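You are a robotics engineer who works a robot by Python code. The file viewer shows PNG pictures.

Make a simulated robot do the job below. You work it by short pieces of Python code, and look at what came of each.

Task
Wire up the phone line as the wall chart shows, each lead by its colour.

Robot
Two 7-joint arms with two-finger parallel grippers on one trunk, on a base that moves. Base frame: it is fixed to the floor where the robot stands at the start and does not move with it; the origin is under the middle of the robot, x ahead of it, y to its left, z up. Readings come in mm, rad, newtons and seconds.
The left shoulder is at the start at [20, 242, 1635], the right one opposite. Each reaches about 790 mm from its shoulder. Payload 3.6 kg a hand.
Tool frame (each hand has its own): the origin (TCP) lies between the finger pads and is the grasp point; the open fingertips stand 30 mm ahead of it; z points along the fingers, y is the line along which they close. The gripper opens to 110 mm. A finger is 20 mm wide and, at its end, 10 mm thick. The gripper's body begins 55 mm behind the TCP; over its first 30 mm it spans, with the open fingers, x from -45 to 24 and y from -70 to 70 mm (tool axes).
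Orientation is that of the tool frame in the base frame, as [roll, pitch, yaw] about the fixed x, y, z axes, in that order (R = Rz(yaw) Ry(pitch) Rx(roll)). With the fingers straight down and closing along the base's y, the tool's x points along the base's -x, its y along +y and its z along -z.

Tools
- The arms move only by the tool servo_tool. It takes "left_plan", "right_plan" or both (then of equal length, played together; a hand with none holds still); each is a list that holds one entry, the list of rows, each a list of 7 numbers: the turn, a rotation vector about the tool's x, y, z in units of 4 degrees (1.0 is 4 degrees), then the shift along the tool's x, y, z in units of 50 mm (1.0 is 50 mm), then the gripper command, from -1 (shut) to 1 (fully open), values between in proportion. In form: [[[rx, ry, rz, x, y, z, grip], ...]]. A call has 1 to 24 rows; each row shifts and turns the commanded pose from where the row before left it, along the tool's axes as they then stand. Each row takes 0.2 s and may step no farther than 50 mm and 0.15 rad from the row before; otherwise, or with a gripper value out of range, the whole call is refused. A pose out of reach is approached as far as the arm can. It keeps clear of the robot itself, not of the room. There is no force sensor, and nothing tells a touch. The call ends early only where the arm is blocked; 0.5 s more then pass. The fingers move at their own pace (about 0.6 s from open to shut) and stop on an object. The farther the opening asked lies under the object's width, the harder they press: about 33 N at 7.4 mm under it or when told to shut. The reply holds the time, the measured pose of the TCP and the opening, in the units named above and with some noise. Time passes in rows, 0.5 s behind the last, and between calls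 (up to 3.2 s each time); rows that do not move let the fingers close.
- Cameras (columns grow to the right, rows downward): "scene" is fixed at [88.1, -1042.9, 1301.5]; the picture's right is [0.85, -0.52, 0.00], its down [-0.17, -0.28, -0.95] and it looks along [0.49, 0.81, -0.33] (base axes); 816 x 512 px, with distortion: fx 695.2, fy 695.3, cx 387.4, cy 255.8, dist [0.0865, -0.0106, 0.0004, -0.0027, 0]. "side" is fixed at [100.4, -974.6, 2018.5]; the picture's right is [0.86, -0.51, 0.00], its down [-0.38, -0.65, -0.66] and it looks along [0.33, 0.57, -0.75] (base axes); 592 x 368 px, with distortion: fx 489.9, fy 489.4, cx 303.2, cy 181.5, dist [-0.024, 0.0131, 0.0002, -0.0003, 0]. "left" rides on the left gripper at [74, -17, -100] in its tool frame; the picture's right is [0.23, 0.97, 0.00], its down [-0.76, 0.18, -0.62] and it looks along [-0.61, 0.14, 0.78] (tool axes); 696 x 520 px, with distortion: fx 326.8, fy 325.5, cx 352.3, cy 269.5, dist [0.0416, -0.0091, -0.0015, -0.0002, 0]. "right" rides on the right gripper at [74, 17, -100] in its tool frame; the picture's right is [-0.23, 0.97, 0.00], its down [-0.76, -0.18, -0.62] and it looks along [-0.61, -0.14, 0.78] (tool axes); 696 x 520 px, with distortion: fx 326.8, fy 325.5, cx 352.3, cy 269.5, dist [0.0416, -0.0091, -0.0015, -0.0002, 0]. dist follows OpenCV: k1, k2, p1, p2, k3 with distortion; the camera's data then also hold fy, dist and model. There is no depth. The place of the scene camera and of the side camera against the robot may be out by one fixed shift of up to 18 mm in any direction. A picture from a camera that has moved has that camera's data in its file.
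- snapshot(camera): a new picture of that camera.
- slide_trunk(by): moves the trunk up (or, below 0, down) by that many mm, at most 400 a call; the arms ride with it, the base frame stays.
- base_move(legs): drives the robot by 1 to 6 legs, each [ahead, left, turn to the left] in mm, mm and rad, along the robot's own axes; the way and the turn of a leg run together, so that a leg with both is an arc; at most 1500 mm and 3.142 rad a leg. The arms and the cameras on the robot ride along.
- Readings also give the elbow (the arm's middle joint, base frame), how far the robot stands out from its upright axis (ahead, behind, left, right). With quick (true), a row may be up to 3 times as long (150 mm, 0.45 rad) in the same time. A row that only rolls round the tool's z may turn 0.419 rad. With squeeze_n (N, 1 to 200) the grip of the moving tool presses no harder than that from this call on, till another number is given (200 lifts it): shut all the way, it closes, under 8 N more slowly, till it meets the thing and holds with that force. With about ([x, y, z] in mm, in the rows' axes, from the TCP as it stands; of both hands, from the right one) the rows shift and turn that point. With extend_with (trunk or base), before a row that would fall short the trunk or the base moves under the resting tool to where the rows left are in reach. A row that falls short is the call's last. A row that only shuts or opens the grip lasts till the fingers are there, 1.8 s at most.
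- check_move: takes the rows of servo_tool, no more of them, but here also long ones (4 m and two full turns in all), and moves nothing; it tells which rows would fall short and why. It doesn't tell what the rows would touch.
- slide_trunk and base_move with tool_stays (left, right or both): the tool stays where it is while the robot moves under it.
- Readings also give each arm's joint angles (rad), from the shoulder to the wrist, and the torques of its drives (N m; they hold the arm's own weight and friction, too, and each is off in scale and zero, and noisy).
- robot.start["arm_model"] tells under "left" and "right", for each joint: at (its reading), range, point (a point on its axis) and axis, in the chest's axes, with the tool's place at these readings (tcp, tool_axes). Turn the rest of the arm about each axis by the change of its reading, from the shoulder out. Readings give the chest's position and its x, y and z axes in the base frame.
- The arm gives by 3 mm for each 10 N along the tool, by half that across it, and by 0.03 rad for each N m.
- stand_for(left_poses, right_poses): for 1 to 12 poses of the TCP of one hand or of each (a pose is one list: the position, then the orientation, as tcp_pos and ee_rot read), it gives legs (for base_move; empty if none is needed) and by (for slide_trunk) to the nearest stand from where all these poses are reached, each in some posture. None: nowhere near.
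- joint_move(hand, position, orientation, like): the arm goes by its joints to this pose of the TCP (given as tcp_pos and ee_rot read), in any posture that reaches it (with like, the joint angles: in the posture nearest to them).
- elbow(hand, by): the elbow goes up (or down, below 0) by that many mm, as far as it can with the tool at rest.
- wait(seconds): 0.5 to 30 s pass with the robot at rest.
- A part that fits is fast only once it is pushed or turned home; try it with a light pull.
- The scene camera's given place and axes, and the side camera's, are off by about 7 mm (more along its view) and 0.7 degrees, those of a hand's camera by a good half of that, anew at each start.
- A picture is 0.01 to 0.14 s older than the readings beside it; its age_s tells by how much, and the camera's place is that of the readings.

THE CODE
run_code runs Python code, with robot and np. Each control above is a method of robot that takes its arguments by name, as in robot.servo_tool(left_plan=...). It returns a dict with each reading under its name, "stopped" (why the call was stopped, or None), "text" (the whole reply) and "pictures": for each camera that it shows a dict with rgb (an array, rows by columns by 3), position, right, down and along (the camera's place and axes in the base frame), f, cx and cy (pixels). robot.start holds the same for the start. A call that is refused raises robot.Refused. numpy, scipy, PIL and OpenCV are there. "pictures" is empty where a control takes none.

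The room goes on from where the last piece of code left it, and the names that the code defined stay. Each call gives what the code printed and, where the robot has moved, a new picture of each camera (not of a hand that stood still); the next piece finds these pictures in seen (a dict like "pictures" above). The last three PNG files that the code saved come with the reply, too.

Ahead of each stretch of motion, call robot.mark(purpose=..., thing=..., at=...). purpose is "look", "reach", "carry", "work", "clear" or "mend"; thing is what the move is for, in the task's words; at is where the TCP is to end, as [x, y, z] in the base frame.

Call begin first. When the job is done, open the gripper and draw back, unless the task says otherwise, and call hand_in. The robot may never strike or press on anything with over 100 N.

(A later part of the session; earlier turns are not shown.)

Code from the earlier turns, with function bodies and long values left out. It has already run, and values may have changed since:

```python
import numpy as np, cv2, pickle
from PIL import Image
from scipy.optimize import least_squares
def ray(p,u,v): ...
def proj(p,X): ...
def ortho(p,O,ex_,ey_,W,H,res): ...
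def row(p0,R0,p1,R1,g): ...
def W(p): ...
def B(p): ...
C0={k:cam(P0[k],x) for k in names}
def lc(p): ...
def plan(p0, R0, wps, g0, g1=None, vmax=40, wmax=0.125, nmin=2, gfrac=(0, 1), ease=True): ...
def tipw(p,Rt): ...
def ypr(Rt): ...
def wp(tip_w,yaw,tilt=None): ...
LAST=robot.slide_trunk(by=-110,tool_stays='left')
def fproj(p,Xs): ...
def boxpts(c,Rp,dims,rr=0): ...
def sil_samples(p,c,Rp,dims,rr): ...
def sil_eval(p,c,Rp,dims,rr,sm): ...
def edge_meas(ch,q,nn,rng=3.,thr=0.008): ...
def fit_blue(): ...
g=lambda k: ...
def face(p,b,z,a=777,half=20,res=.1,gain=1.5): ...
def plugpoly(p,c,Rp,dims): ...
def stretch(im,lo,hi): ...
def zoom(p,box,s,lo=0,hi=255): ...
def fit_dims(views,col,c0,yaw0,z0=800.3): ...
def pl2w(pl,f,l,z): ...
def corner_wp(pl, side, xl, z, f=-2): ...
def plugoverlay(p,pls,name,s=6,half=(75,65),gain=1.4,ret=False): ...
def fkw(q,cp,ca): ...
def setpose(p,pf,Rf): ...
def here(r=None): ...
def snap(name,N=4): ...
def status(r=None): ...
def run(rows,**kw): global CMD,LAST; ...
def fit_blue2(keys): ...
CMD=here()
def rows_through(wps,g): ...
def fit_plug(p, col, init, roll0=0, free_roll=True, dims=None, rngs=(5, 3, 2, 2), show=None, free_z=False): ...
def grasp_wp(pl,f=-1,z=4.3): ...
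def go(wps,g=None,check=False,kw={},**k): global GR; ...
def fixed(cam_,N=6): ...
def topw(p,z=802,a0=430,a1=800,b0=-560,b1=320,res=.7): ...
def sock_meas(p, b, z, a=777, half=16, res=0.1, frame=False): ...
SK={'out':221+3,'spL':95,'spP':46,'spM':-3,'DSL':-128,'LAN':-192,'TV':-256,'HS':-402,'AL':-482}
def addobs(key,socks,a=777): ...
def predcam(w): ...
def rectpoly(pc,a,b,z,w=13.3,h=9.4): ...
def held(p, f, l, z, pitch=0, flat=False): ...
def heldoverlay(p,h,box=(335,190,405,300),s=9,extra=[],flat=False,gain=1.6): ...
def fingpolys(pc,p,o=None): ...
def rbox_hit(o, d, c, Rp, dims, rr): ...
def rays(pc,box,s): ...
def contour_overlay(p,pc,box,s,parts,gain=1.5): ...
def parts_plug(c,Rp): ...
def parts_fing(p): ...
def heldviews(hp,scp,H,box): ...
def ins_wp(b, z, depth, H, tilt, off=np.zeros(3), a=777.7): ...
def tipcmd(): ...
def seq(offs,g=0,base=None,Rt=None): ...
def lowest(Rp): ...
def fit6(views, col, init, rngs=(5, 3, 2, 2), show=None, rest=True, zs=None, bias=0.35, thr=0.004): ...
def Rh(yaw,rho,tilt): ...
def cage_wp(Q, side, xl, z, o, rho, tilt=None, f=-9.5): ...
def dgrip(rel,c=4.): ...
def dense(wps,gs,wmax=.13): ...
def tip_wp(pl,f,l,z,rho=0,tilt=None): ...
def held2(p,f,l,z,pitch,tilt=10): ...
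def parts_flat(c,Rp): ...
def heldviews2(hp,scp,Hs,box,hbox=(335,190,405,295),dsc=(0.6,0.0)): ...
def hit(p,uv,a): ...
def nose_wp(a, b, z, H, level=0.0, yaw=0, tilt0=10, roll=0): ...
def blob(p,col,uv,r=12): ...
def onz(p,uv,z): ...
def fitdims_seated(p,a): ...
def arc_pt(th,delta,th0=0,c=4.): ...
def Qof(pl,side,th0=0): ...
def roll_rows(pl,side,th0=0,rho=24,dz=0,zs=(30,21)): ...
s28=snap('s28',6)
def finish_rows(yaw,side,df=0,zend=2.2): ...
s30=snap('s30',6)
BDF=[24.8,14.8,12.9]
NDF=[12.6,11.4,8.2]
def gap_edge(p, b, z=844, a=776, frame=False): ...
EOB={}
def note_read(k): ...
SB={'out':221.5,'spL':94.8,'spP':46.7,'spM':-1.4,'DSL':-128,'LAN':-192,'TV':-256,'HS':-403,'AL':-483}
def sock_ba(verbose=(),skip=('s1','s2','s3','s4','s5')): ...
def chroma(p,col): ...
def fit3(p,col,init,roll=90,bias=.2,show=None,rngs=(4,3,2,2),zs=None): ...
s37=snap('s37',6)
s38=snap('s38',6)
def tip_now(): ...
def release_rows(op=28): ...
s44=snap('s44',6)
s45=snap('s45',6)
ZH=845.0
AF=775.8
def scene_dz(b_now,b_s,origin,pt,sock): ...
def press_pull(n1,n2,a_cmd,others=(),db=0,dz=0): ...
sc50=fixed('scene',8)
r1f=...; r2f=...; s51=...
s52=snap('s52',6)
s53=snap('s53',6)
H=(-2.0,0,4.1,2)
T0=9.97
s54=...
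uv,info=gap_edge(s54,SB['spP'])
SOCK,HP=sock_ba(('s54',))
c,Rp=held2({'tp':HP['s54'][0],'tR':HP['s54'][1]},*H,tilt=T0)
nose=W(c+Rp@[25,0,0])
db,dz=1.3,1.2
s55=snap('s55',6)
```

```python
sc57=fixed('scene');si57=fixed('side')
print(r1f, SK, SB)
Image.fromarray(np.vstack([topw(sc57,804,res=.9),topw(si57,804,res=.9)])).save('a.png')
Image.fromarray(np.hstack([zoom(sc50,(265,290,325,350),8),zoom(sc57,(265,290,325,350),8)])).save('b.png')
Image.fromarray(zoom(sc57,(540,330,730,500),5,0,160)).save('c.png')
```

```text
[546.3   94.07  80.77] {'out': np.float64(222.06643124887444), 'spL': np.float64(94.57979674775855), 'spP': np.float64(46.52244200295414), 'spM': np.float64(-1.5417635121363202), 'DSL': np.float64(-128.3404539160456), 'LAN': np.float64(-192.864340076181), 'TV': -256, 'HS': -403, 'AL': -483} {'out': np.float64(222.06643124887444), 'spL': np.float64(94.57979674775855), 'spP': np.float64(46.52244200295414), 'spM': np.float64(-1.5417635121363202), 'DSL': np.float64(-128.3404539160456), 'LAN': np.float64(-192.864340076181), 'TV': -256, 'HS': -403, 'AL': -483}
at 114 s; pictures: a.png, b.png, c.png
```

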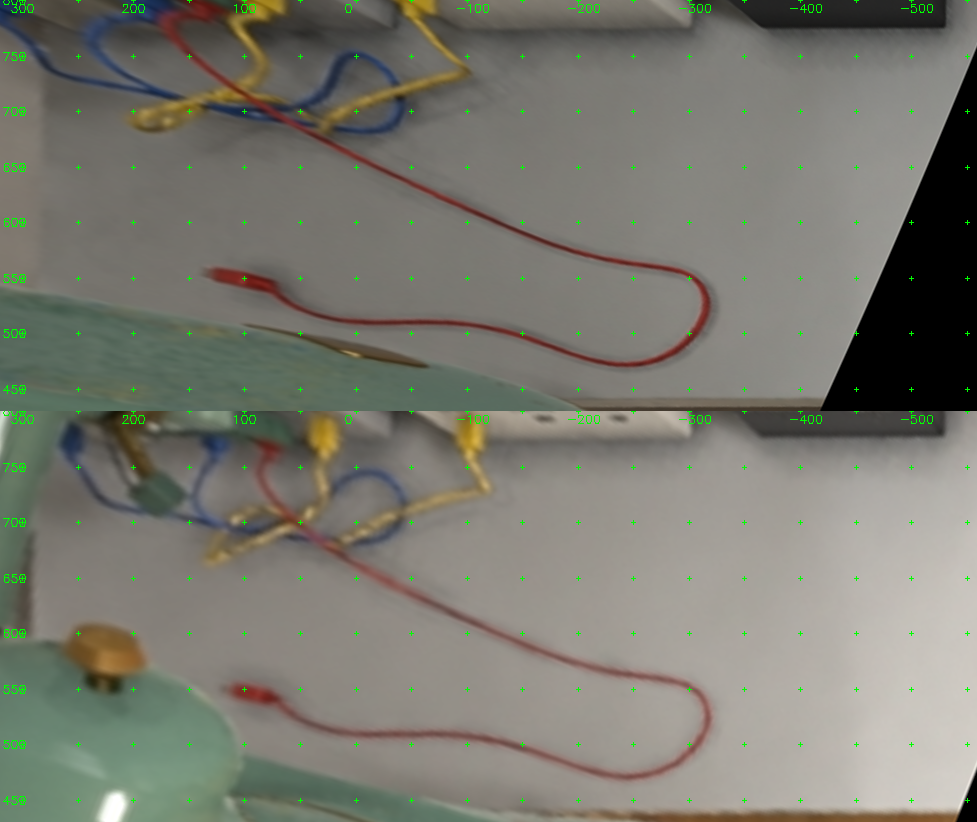

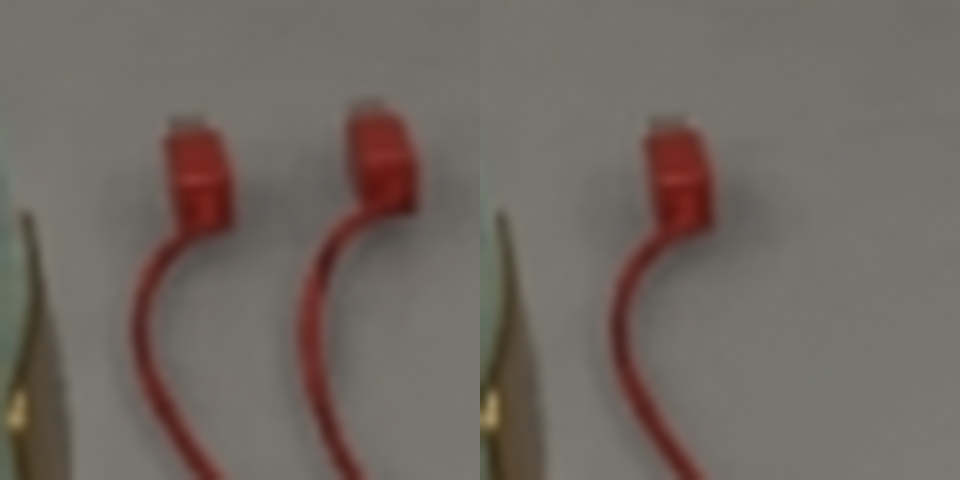

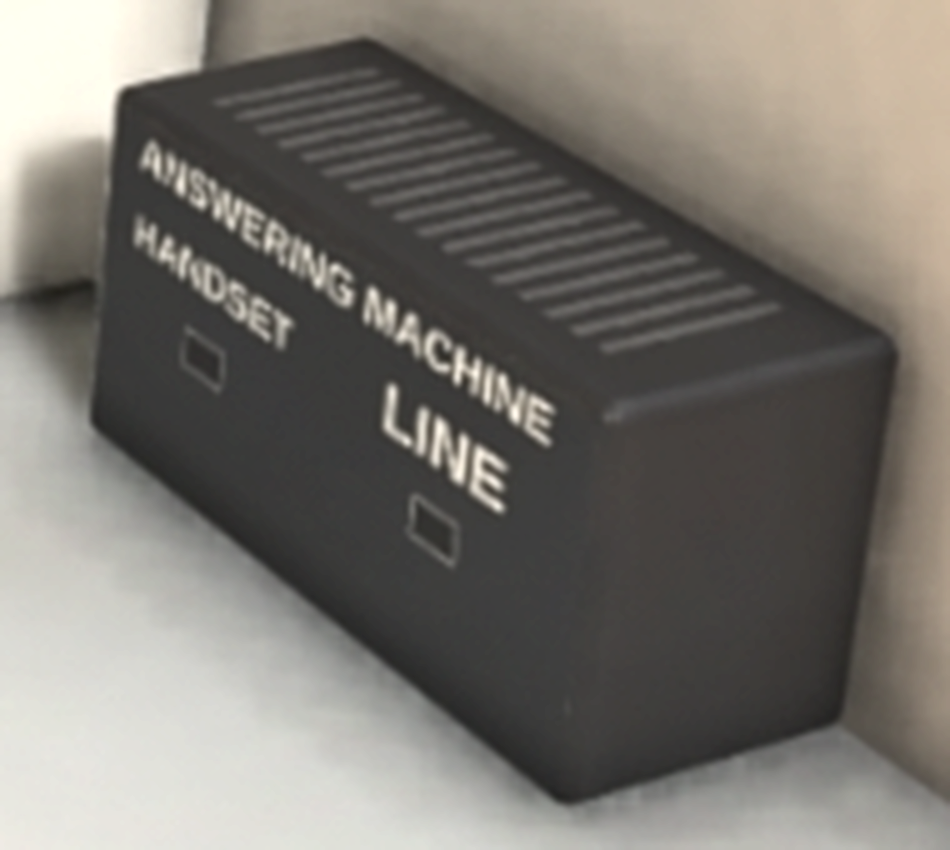

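```python
side=1;pl=np.array(r1f);Q=Qof(pl,side);pre=cage_wp(Q,side,-2.8,43,18,24)
print('pre tip',tipw(*pre),'tcp',W(pre[0]))
path=[wp([754,46.5,882],0,10),(B([690,62,935]),Rh(28,side*8,10)),(B([590,84,915]),Rh(68,side*20,10)),pre]
rows=plan(CMD[0],CMD[1],path,28,18,gfrac=(.3,.7));print(len(rows));print(robot.check_move(left_plan=[rows[:24]])['text'])
Hh=(-1.5,0,4,0)
path2=path+[wp([545,90,803],81,10),wp([560,60,930],70,10),wp([650,-200,950],35,10),wp([700,-440,900],5,10),nose_wp(AF-12,-485,ZH,Hh),nose_wp(AF+20,-485,ZH,Hh)]
rr=[];p,Rr=CMD
for w in path2:
    rr.append(row(p,Rr,w[0],w[1],0));p,Rr=w
print(robot.check_move(left_plan=[rr])['text'])
print(LAST['text'])
```

```text
pre tip [552.69  93.13 840.59] tcp [563.72  86.06 867.58]
14
every row is in reach
every row is in reach
clock: 113.8
left_tcp_pos: [757.7, -72.0, 870.8]
left_ee_rot: [-3.14, 0.165, 2.991]
left_opening: 13.8
left_joint angles: [0.021, 0.908, 0.038, 1.59, 1.372, -1.669, 0.77]
left_joint torques: [2.98, 10.78, 3.39, 3.27, 0.92, -0.77, 0.09]
left_elbow: [452.0, 23.7, 1081.8]
right_tcp_pos: [171.4, -1077.3, 897.4]
right_ee_rot: [3.141, -0.001, 2.722]
right_opening: 109.9
right_joint angles: [-0.658, 1.208, 0.466, 1.482, 1.752, -1.491, 0.175]
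right_joint torques: [2.85, 11.32, 6.27, 0.89, -0.09, 0.01, 0.06]
right_elbow: [-23.6, -884.7, 1185.5]
left joints allow a turn about the tool's z of: [3.665, -4.363]
trunk travel left (down, up): [-389.0, 374.0]
robot x, y, heading: [195.6, -392.6, -0.417]
stands out: [423.0, 328.0, 580.0, 704.0]
chest position: [220.4, -403.4, 1276.6]
chest axes: [[0.9107, -0.4052, -0.0804], [0.4065, 0.9137, -0.0003], [0.0736, -0.0324, 0.9968]]
at 114 s; pictures: scene, side
```

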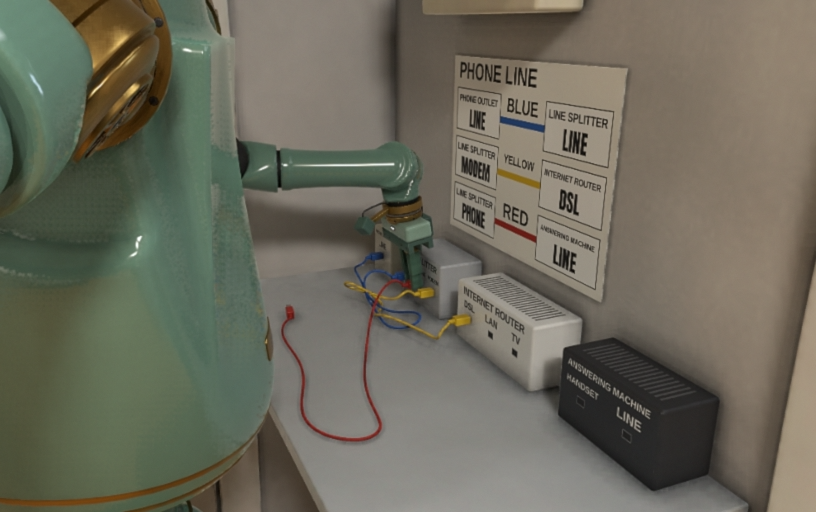

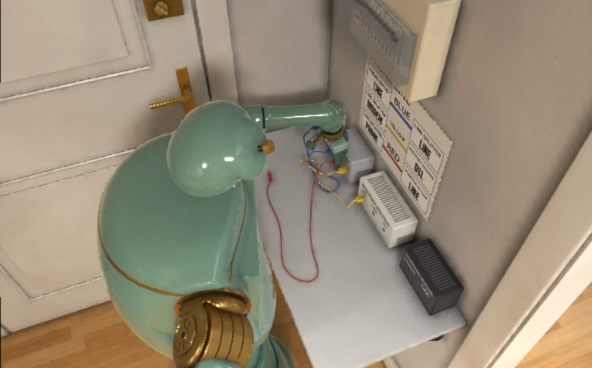

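```python
robot.mark(purpose="clear",thing="red plug seated in the splitter's PHONE socket",at=path[0][0].round().tolist())
run(release_rows());GR=28
robot.mark(purpose="reach",thing="red lead's other plug",at=pre[0].round().tolist())
go(path,18,gfrac=(.35,.75))
s58=snap('s58',6)
th=fit3(s58,'r',np.array(r1f),show='a.png',bias=0)
```

```text
t 117.9 tip(w) [551.95  92.59 840.38] ypr [76.71  8.94 24.31] | read-fk [ 0.77 -0.17 -2.29] open 18.1
  fk-cmd [-0.74 -0.54 -0.21] [ 0.04 -0.19 -0.02]
  q [-0.506, 1.133, 0.106, 1.878, 1.707, -2.059, 2.58] elbow [ 388.  152. 1151.] chest z 1275.9 tq [2.44, 10.82, 5.69, 2.5, -0.02, -0.16, 0.11]
[545.26  93.53  81.5 ] res 0.74 54
at 118 s; pictures: scene, left, side, a.png
```

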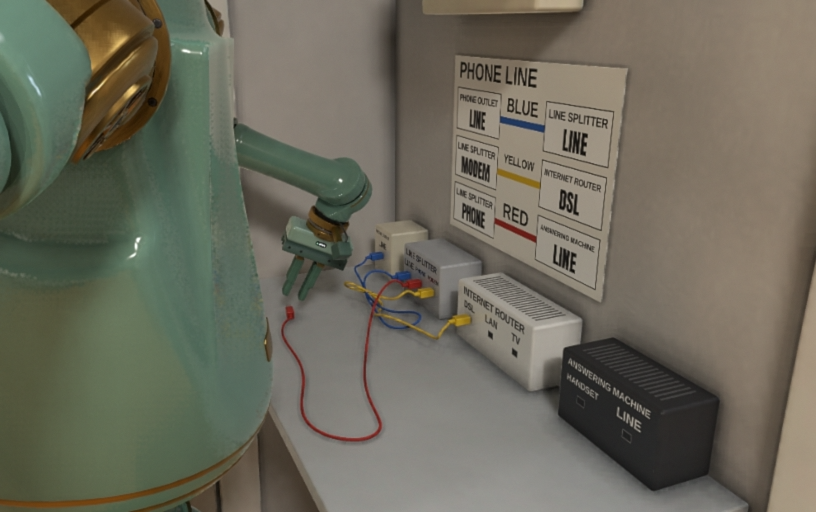

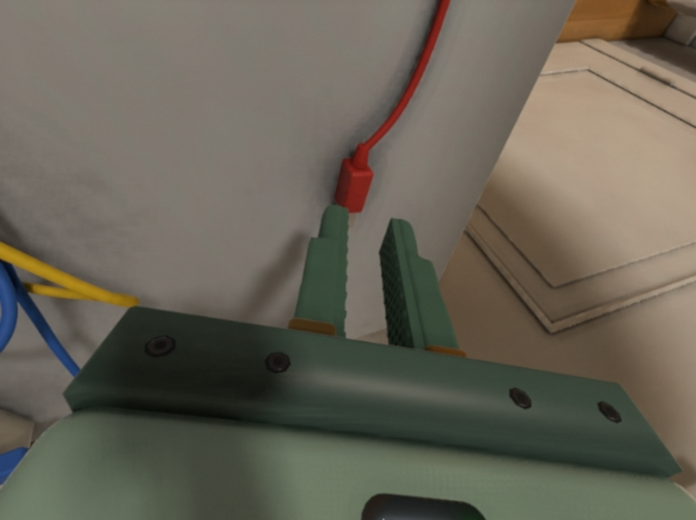

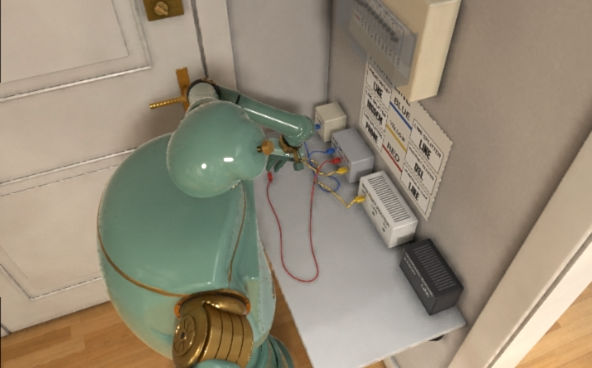

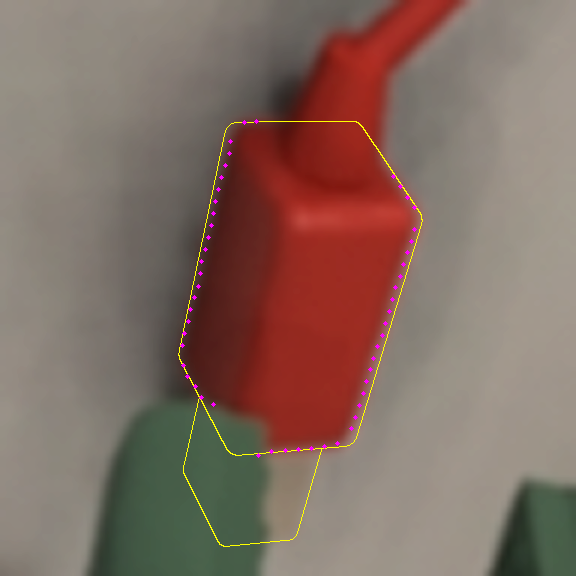

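```python
t51=fit3(s51,'r',np.array(r2f),show='b.png',bias=0)
for bs in(-.4,-.7):
    fit3(s51,'r',np.array(r2f),bias=bs);fit3(s58,'r',th,bias=bs)
print(r2f, tipw(s51['tp'],s51['tR']), tipw(s58['tp'],s58['tR']))
```

```text
[585.45  87.81  80.01] res 0.46 56
[585.49  87.97  80.99] res 0.17 56
[545.27  93.59  80.36] res 0.36 54
[585.51  88.12  81.46] res 0.14 56
[545.29  93.65  80.02] res 0.23 54
[585.45  87.81  79.99] [579.15  89.33 840.12] [551.95  92.59 840.38]
at 118 s; pictures: b.png
```

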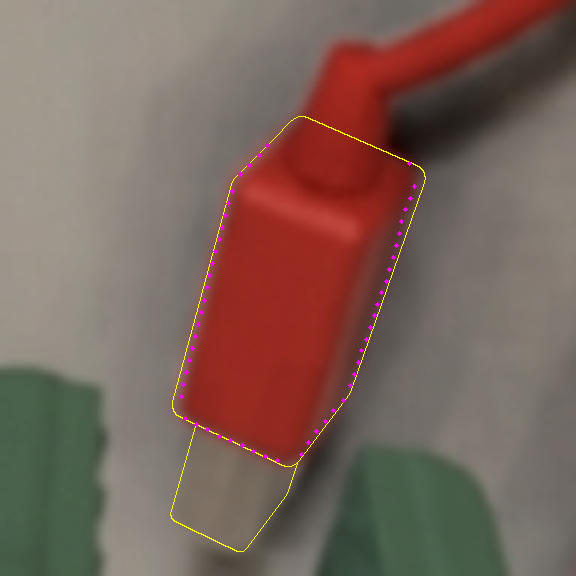

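```python
pl=np.array([545.8,94.0,80.5])
rows=roll_rows(pl,side,dz=.2)
robot.mark(purpose="work",thing="roll the red lead's other plug flat and grip it",at=cage_wp(Qof(pl,side),side,*arc_pt(47,1.7,0),18,23)[0].round().tolist())
run(rows,squeeze_n=4);GR=0;status()
s59=snap('s59',4)
Image.fromarray(zoom(s59,(315,165,425,305),6)).save('a.png')
```

```text
t 120.6 tip(w) [541.19  94.86 810.13] ypr [76.78  9.14 23.16] | read-fk [ 0.6  -1.41 -2.47] open 16.8
  fk-cmd [ 0.12 -0.04  1.2 ] [ 0.22 -0.06 -0.16]
  q [-0.499, 1.044, 0.077, 1.834, 1.569, -1.995, 2.505] elbow [ 373.  142. 1130.] chest z 1276.8 tq [1.52, 9.8, 4.27, 1.88, 0.01, -0.19, 0.16]
at 121 s; pictures: scene, left, side, a.png
```

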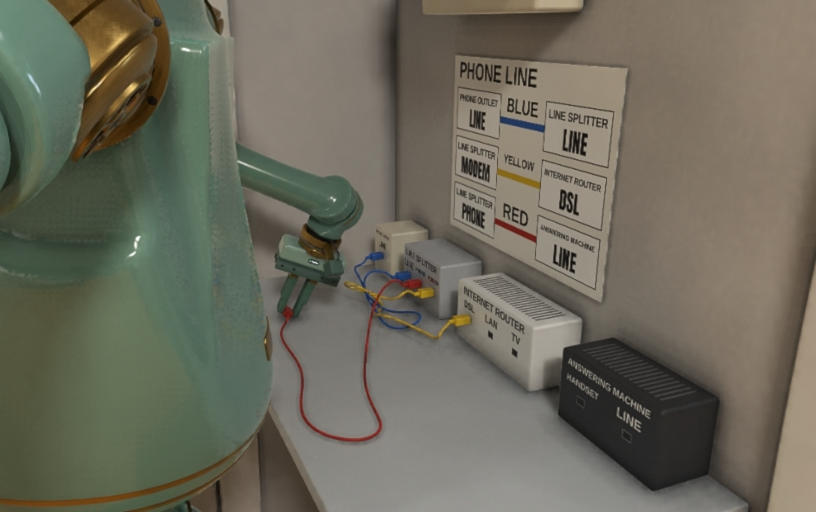

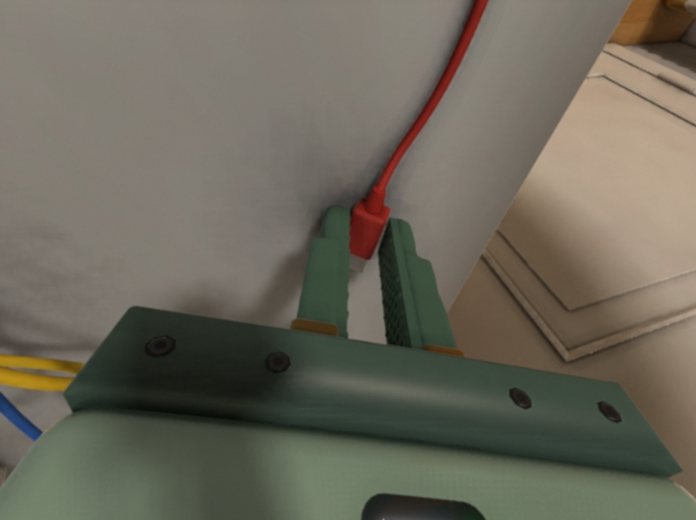

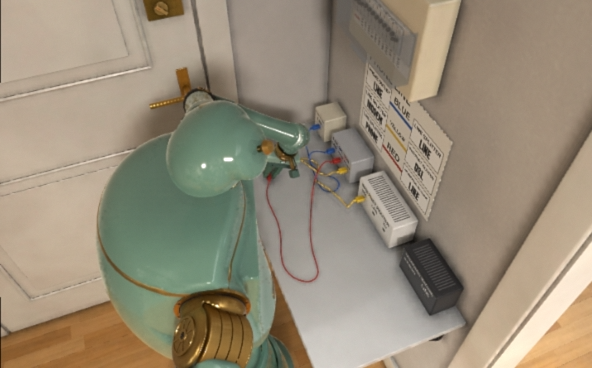

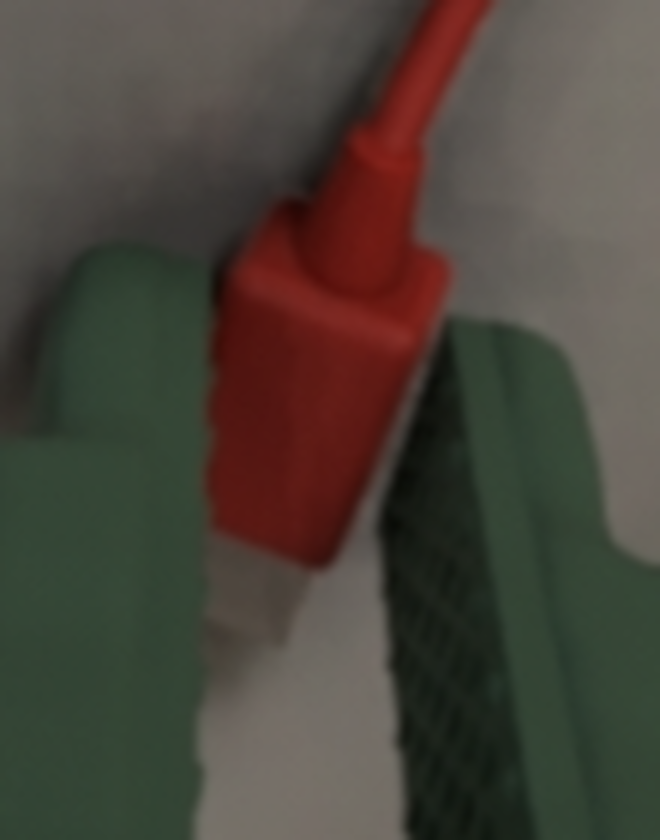

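```python
ims=[zoom(p,(335,175,405,295),5) for p in (s28,s37,s44,s52,s59)]
print([(p['open'],ypr(p['tR'])) for p in (s28,s37,s44,s52,s59)])
Image.fromarray(np.hstack(ims)).save('a.png')
```

```text
[(16.1, array([-82.43,   9.38, -23.49])), (16.8, array([125.44,   8.86, -23.15])), (15.9, array([119.28,   9.08,  23.74])), (16.1, array([ 84.1 ,   9.01, -23.35])), (16.8, array([76.78,  9.14, 23.16]))]
at 121 s; pictures: a.png
```

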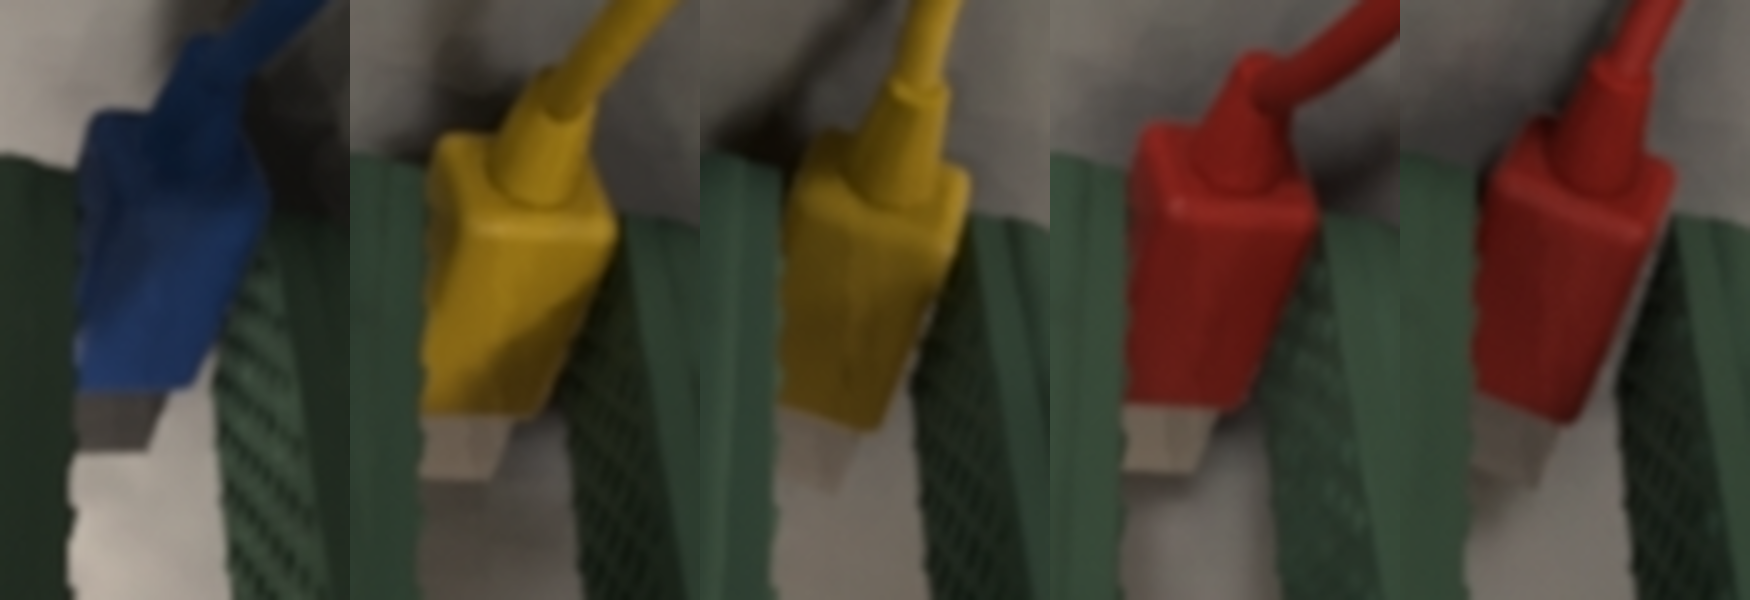

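```python
run(finish_rows(pl[2],side,0,zend=2.1)); run(rows_through([CMD],0),squeeze_n=200);status()
s60=snap('s60',6)
print(tipw(s60['tp'],s60['tR']),ypr(s60['tR']))
Image.fromarray(np.hstack([zoom(p,(335,185,405,305),7,0,200) for p in (s45,s53,s60)])).save('a.png')
```

```text
t 122.2 tip(w) [534.86  95.89 802.01] ypr [80.51 10.06 -0.21] | read-fk [ 1.51 -1.23  0.45] open 13.8
  fk-cmd [-2.26  0.33  0.21] [ 0.01  0.06 -0.21]
  q [-0.843, 0.754, 0.428, 2.049, 1.107, -1.553, 2.222] elbow [ 267.  118. 1120.] chest z 1275.2 tq [-2.04, 6.64, 4.13, 2.72, 0.13, 0.14, 0.2]
[534.86  95.89 802.01] [80.51 10.06 -0.21]
at 122 s; pictures: scene, left, side, a.png
```

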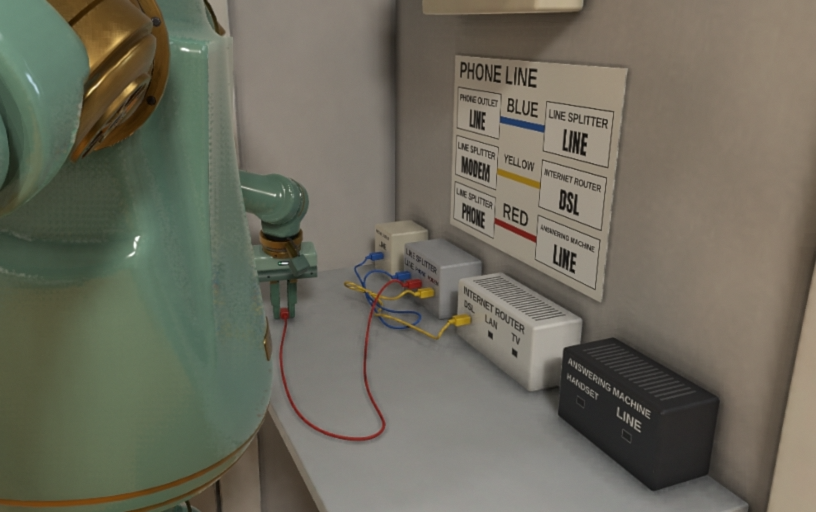

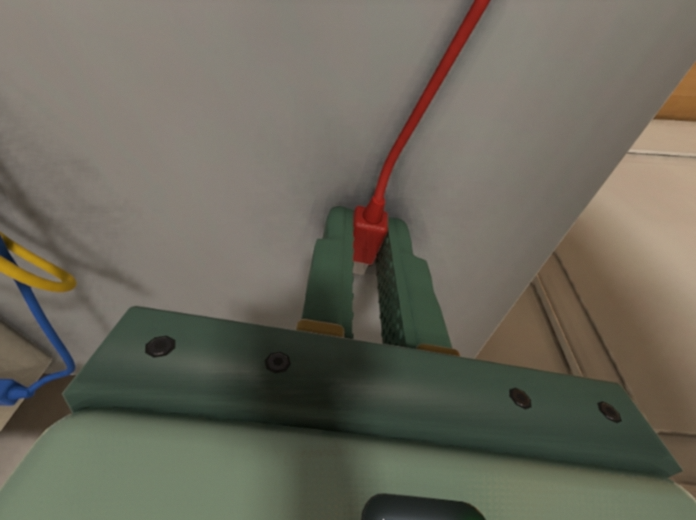

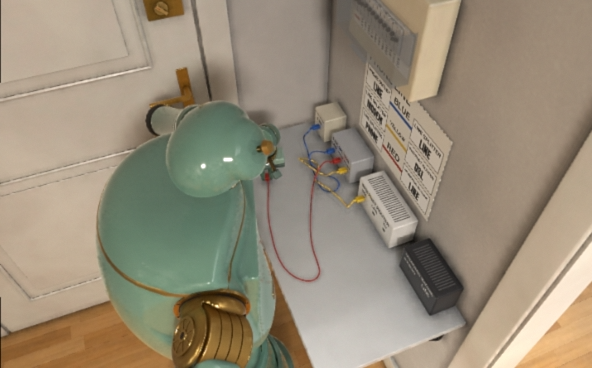

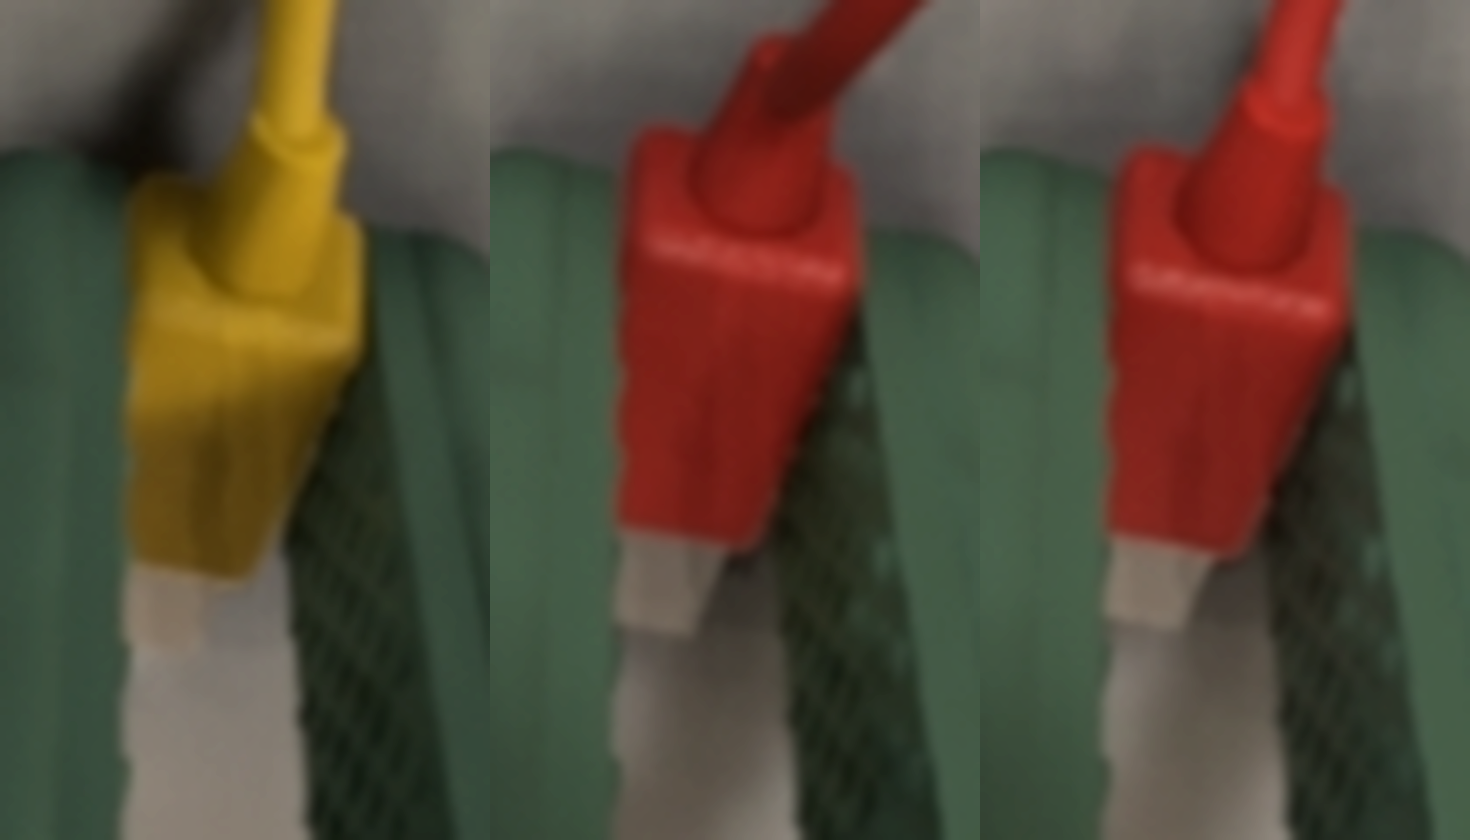

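```python
print(BDF,NDF)
def rowsof(p,Hh,T):
    c,Rp=held2(p,*Hh,tilt=T);L,Wd,Ht=BDF
    pts=[[-L/2+.4,-5,-Ht/2+.4],[-L/2+.4,0,Ht/2-.4],[L/2-.4,0,Ht/2-.4],[L/2+NDF[0],0,NDF[2]/2],[-L/2-10,0,3]]
    uv=proj(lc(p),[c+Rp@np.array(q) for q in pts]);return (uv[:,1]-185+.5)*7
for p,Hh,T,m in[(s38,(.1,0,4.7,1),10,(160,295,567,661)),(s45,(.6,0,4.9,-4),10,(175,325,572,658)),(s30,(-1.6,0,1.55,0),10,(112,252,512,600)),(s53,(-2,0,4.1,2),9.97,(128,255,538,633))]:
    print(rowsof(p,Hh,T).round(),np.array(m)-rowsof(p,Hh,T)[:4].round(), tipw(p['tp'],p['tR'])[2])
off=np.array((128,255,538,633))-rowsof(s53,(-2,0,4.1,2),9.97)[:4]
for z in(3.8,4.2,4.6,5,5.4):
    s=least_squares(lambda x:rowsof(s60,(x[0],0,z,x[1]),10.06)[:4]+off-[148,283,545,628],[0,0]);print(z,s.x,s.fun)
sc60=fixed('scene')
Image.fromarray(zoom(sc60,(262,290,312,335),16)).save('a.png')
```

```text
[24.8, 14.8, 12.9] [12.6, 11.4, 8.2]
[151. 291. 562. 664. 118.] [ 9.  4.  5. -3.] 801.0921552841228
[163. 317. 562. 650. 152.] [12.  8. 10.  8.] 802.3848935469584
[ 99. 238. 510. 612.  65.] [ 13.  14.   2. -12.] 804.5972756284682
[117. 254. 536. 643.  77.] [ 11.   1.   2. -10.] 802.3099399409797
3.8 [-0.52 -1.56] [-1.39  0.94  0.12  0.54]
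4.2 [-0.9  -1.76] [-2.11  1.33  0.48  0.62]
4.6 [-1.27 -1.96] [-2.84  1.72  0.84  0.71]
5 [-1.65 -2.16] [-3.56  2.13  1.21  0.79]
5.4 [-2.02 -2.36] [-4.3   2.53  1.57  0.87]
at 122 s; pictures: a.png
```

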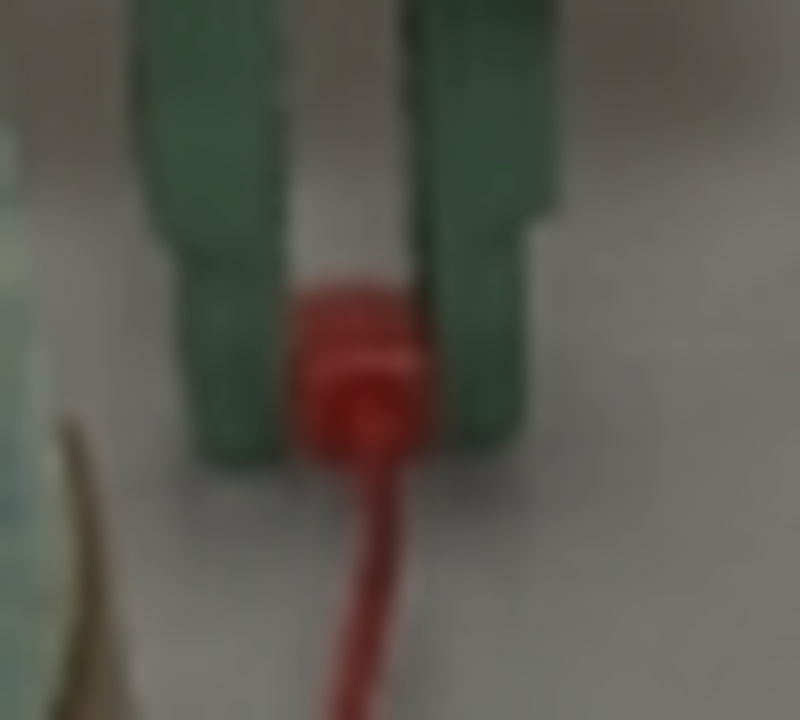

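```python
H=(-1.1,0,4.3,-2);T0=10.06
si60=fixed('side',8);sc60=fixed('scene',8)
def facev(p,a=777.8,b0=-150,b1=-560,z0=900,z1=795,res=.3):
    im=stretch(ortho(p,B([a,b0,z0]),B([0,-1,0]),[0,0,-1],int((b0-b1)/res),int((z0-z1)/res),res).copy(),0,200)
    return im
ims=[facev(sc60),facev(si60)]
def findsock(p,b,frame,a=777.8):
    res=.1;half=25;N=int(2*half/res)
    im=ortho(p,B([a,b+half,842.6+half]),B([0,-1,0]),[0,0,-1],N,N,res).astype('f4').mean(2)
    T=np.zeros((200,230),'f4')
    if frame:T[41:159,32:198]=1;T[56:144,47:183]=-.3
    else:T[53:147,48:182]=-1
    T=cv2.GaussianBlur(T,(0,0),12);m=cv2.matchTemplate(im,T,cv2.TM_CCOEFF_NORMED);_,s_,_,(u,v)=cv2.minMaxLoc(m)
    return round(b+half-(u+114.5)*res,2),round(842.6+half-(v+99.5)*res,2),round(s_,2)
for p in(sc60,si60):
    print([findsock(p,b,f_) for b,f_ in((-193.7,0),(-258.3,0),(-405,1),(-485,1))])
Image.fromarray(np.vstack(ims)).save('a.png')
```

```text
[(-192.55, 842.15, 0.99), (-257.65, 842.35, 1.0), (-402.95, 842.75, 0.9), (-483.45, 842.95, 0.83)]
[(-192.05, 838.85, 0.89), (-257.65, 839.65, 0.87), (-416.95, 836.65, 0.26), (-473.15, 835.25, 0.18)]
at 122 s; pictures: a.png
```

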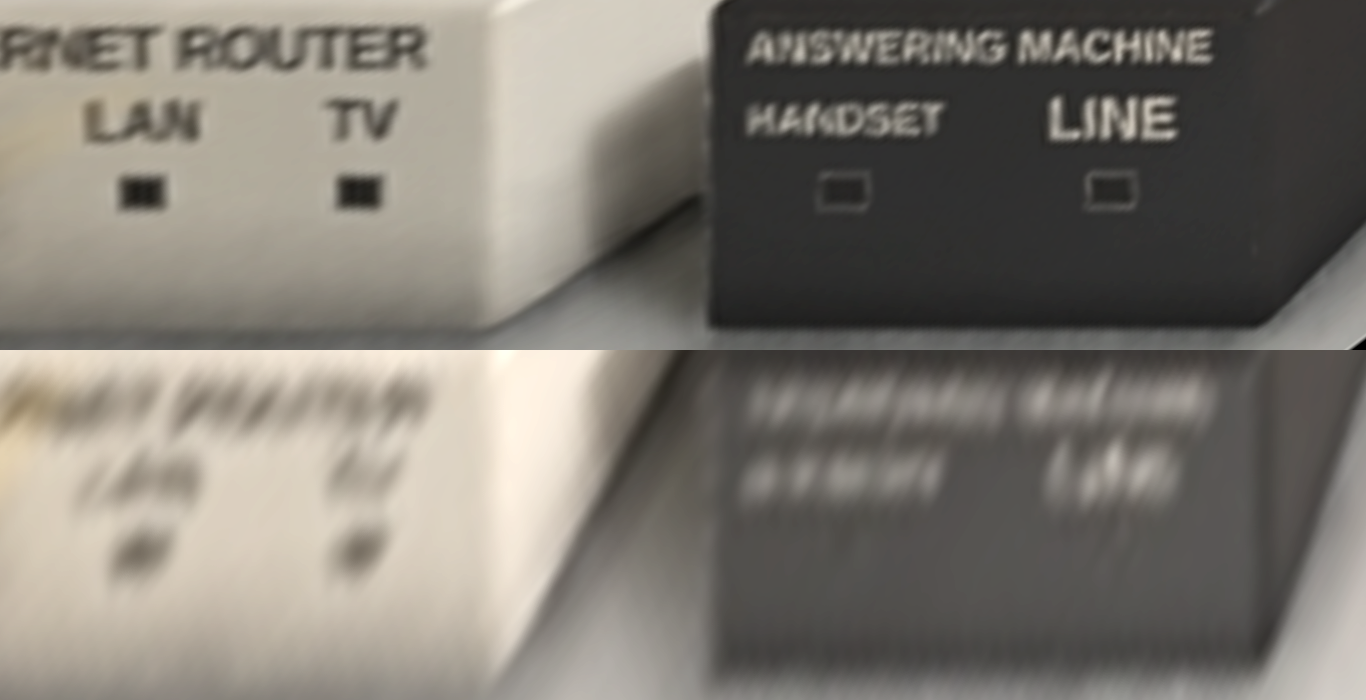

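```python
SK['AL']=SB['AL']=-483.5;SK['HS']=SB['HS']=-403.2
fin=nose_wp(AF-12,-485.3,ZH,H,tilt0=T0);print(tipw(*fin),ypr(fin[1]))
path=[wp([548,88,848],78,10),wp([612,-10,925],56,10),wp([680,-220,940],26,10.5),wp([716,-425,895],5,11.5),nose_wp(AF-21,-482,ZH+9,H,tilt0=T0),fin]
rows=plan(CMD[0],CMD[1],path,0,None);print(len(rows));ck=robot.check_move(left_plan=[rows[:24]]);print(ck['text'])
print(W([195.6,-392.6,0]),W(LAST['chest position']))
```

```text
[ 740.05 -485.3   840.74] [ 0.   12.06 -0.  ]
19
every row is in reach
[ 253.98 -357.61    0.  ] [ 277.85 -364.6  1275.2 ]
at 122 s; pictures: scene, side
```

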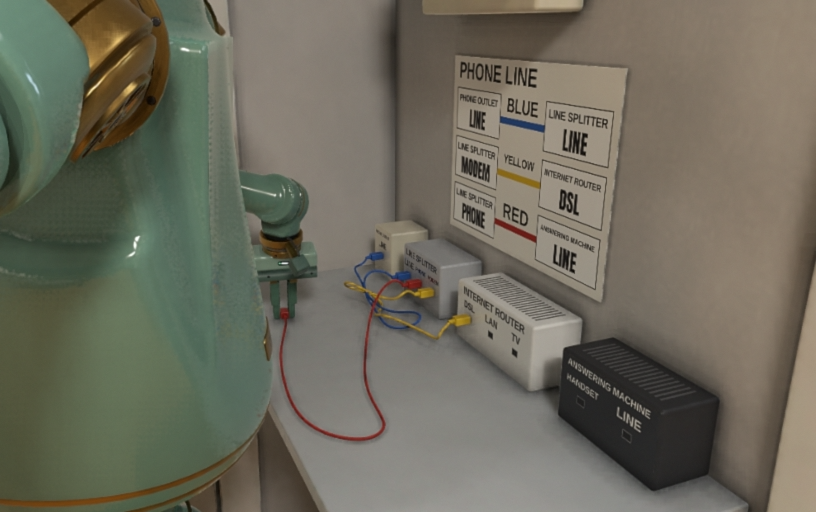

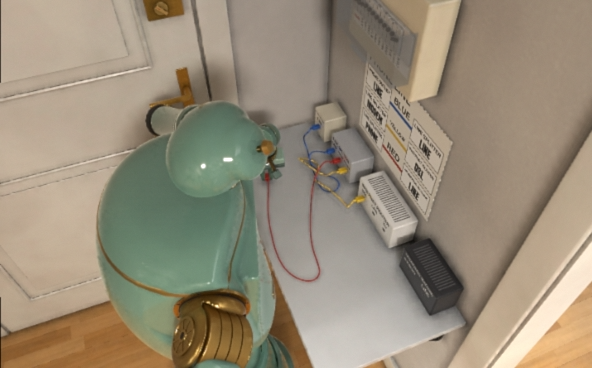

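```python
def tri(u1,u2):
    o1,d1=ray(C0['scene'],*u1);o2,d2=ray(C0['side'],*u2)
    t=np.linalg.lstsq(np.c_[d1,-d2],o2-o1,rcond=None)[0];return W(o1+d1*t[0]),W(o2+d2*t[1])
def ona(cam,u,a):
    o,d=ray(C0[cam],*u);o=W(o);d=W(d);return o+d*(a-o[0])/d[0]
print('cab wall corner',ona('scene',(584,11),868),ona('side',(437,95),868))
print('cab front corner',tri((522,10),(414,102)))
am=robot.start['arm_model']['left'];print(am.keys() if hasattr(am,'keys') else am)
cp=np.array(LAST['chest position']);ca=np.array(LAST['chest axes'])
print(am)
```

```text
cab wall corner [ 868.   -235.03 1296.57] [ 868.   -231.26 1292.17]
cab front corner (array([ 778.92, -229.25, 1298.88]), array([ 798.87, -242.53, 1301.1 ]))
dict_keys(['at', 'range', 'point', 'axis', 'slides', 'tcp', 'tool_axes'])
{'at': [0.1028, -0.04381, -0.75171, 1.5022, 0.6812, -1.96332, 1.39609], 'range': [[-1.15192, 2.96706], [-0.40143, 2.56563], [-2.56563, 2.56563], [0.03491, 2.51327], [-2.86234, 2.86234], [-2.86234, 2.86234], [-3.00197, 3.00197]], 'point': [[19.7, 174.1, 0.2], [19.7, 242.1, 0.2], [29.3, 238.0, -92.8], [72.9, 208.5, -306.8], [141.6, 145.6, -332.5], [284.3, 11.7, -325.3], [284.3, 11.6, -380.3]], 'axis': [[0.0, -1.0, 0.0003], [0.9947, 0.0, 0.1029], [-0.1028, 0.0441, 0.9937], [-0.6826, -0.7298, -0.0382], [-0.7288, 0.6837, -0.0367], [-0.8526, -0.1505, 0.5004], [0.0002, 0.0004, 1.0]], 'slides': [False, False, False, False, False, False, False], 'tcp': [284.3, 11.6, -515.3], 'tool_axes': [[-1.0, -0.0001, 0.0002], [-0.0001, 1.0, -0.0004], [-0.0002, -0.0004, -1.0]]}
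at 122 s; pictures: none, as the robot has not moved
```

```python
robot.mark(purpose="carry",thing="red lead's plug to the answering machine's LINE socket",at=fin[0].round().tolist())
go(path)
s61=snap('s61',8);sc61=fixed('scene',8)
Image.fromarray(np.hstack([zoom(s60,(335,185,405,325),7,0,200),zoom(s61,(335,185,405,325),7,0,120)])).save('a.png')
Image.fromarray(zoom(sc61,(570,395,650,460),15,0,170)).save('b.png')
```

```text
t 126.6 tip(w) [ 739.51 -484.42  842.1 ] ypr [ 0.28 12.13 -0.2 ] | read-fk [-1.03 -0.82  0.67] open 13.8
  fk-cmd [-0.54  0.88  1.36] [ 0.28  0.07 -0.2 ]
  q [0.869, 0.012, -1.082, 1.211, 1.089, -1.887, 1.834] elbow [ 578. -219. 1064.] chest z 1275.0 tq [13.78, -3.4, 4.03, 4.67, -0.19, 0.15, 0.19]
at 127 s; pictures: scene, left, side, a.png, b.png
```

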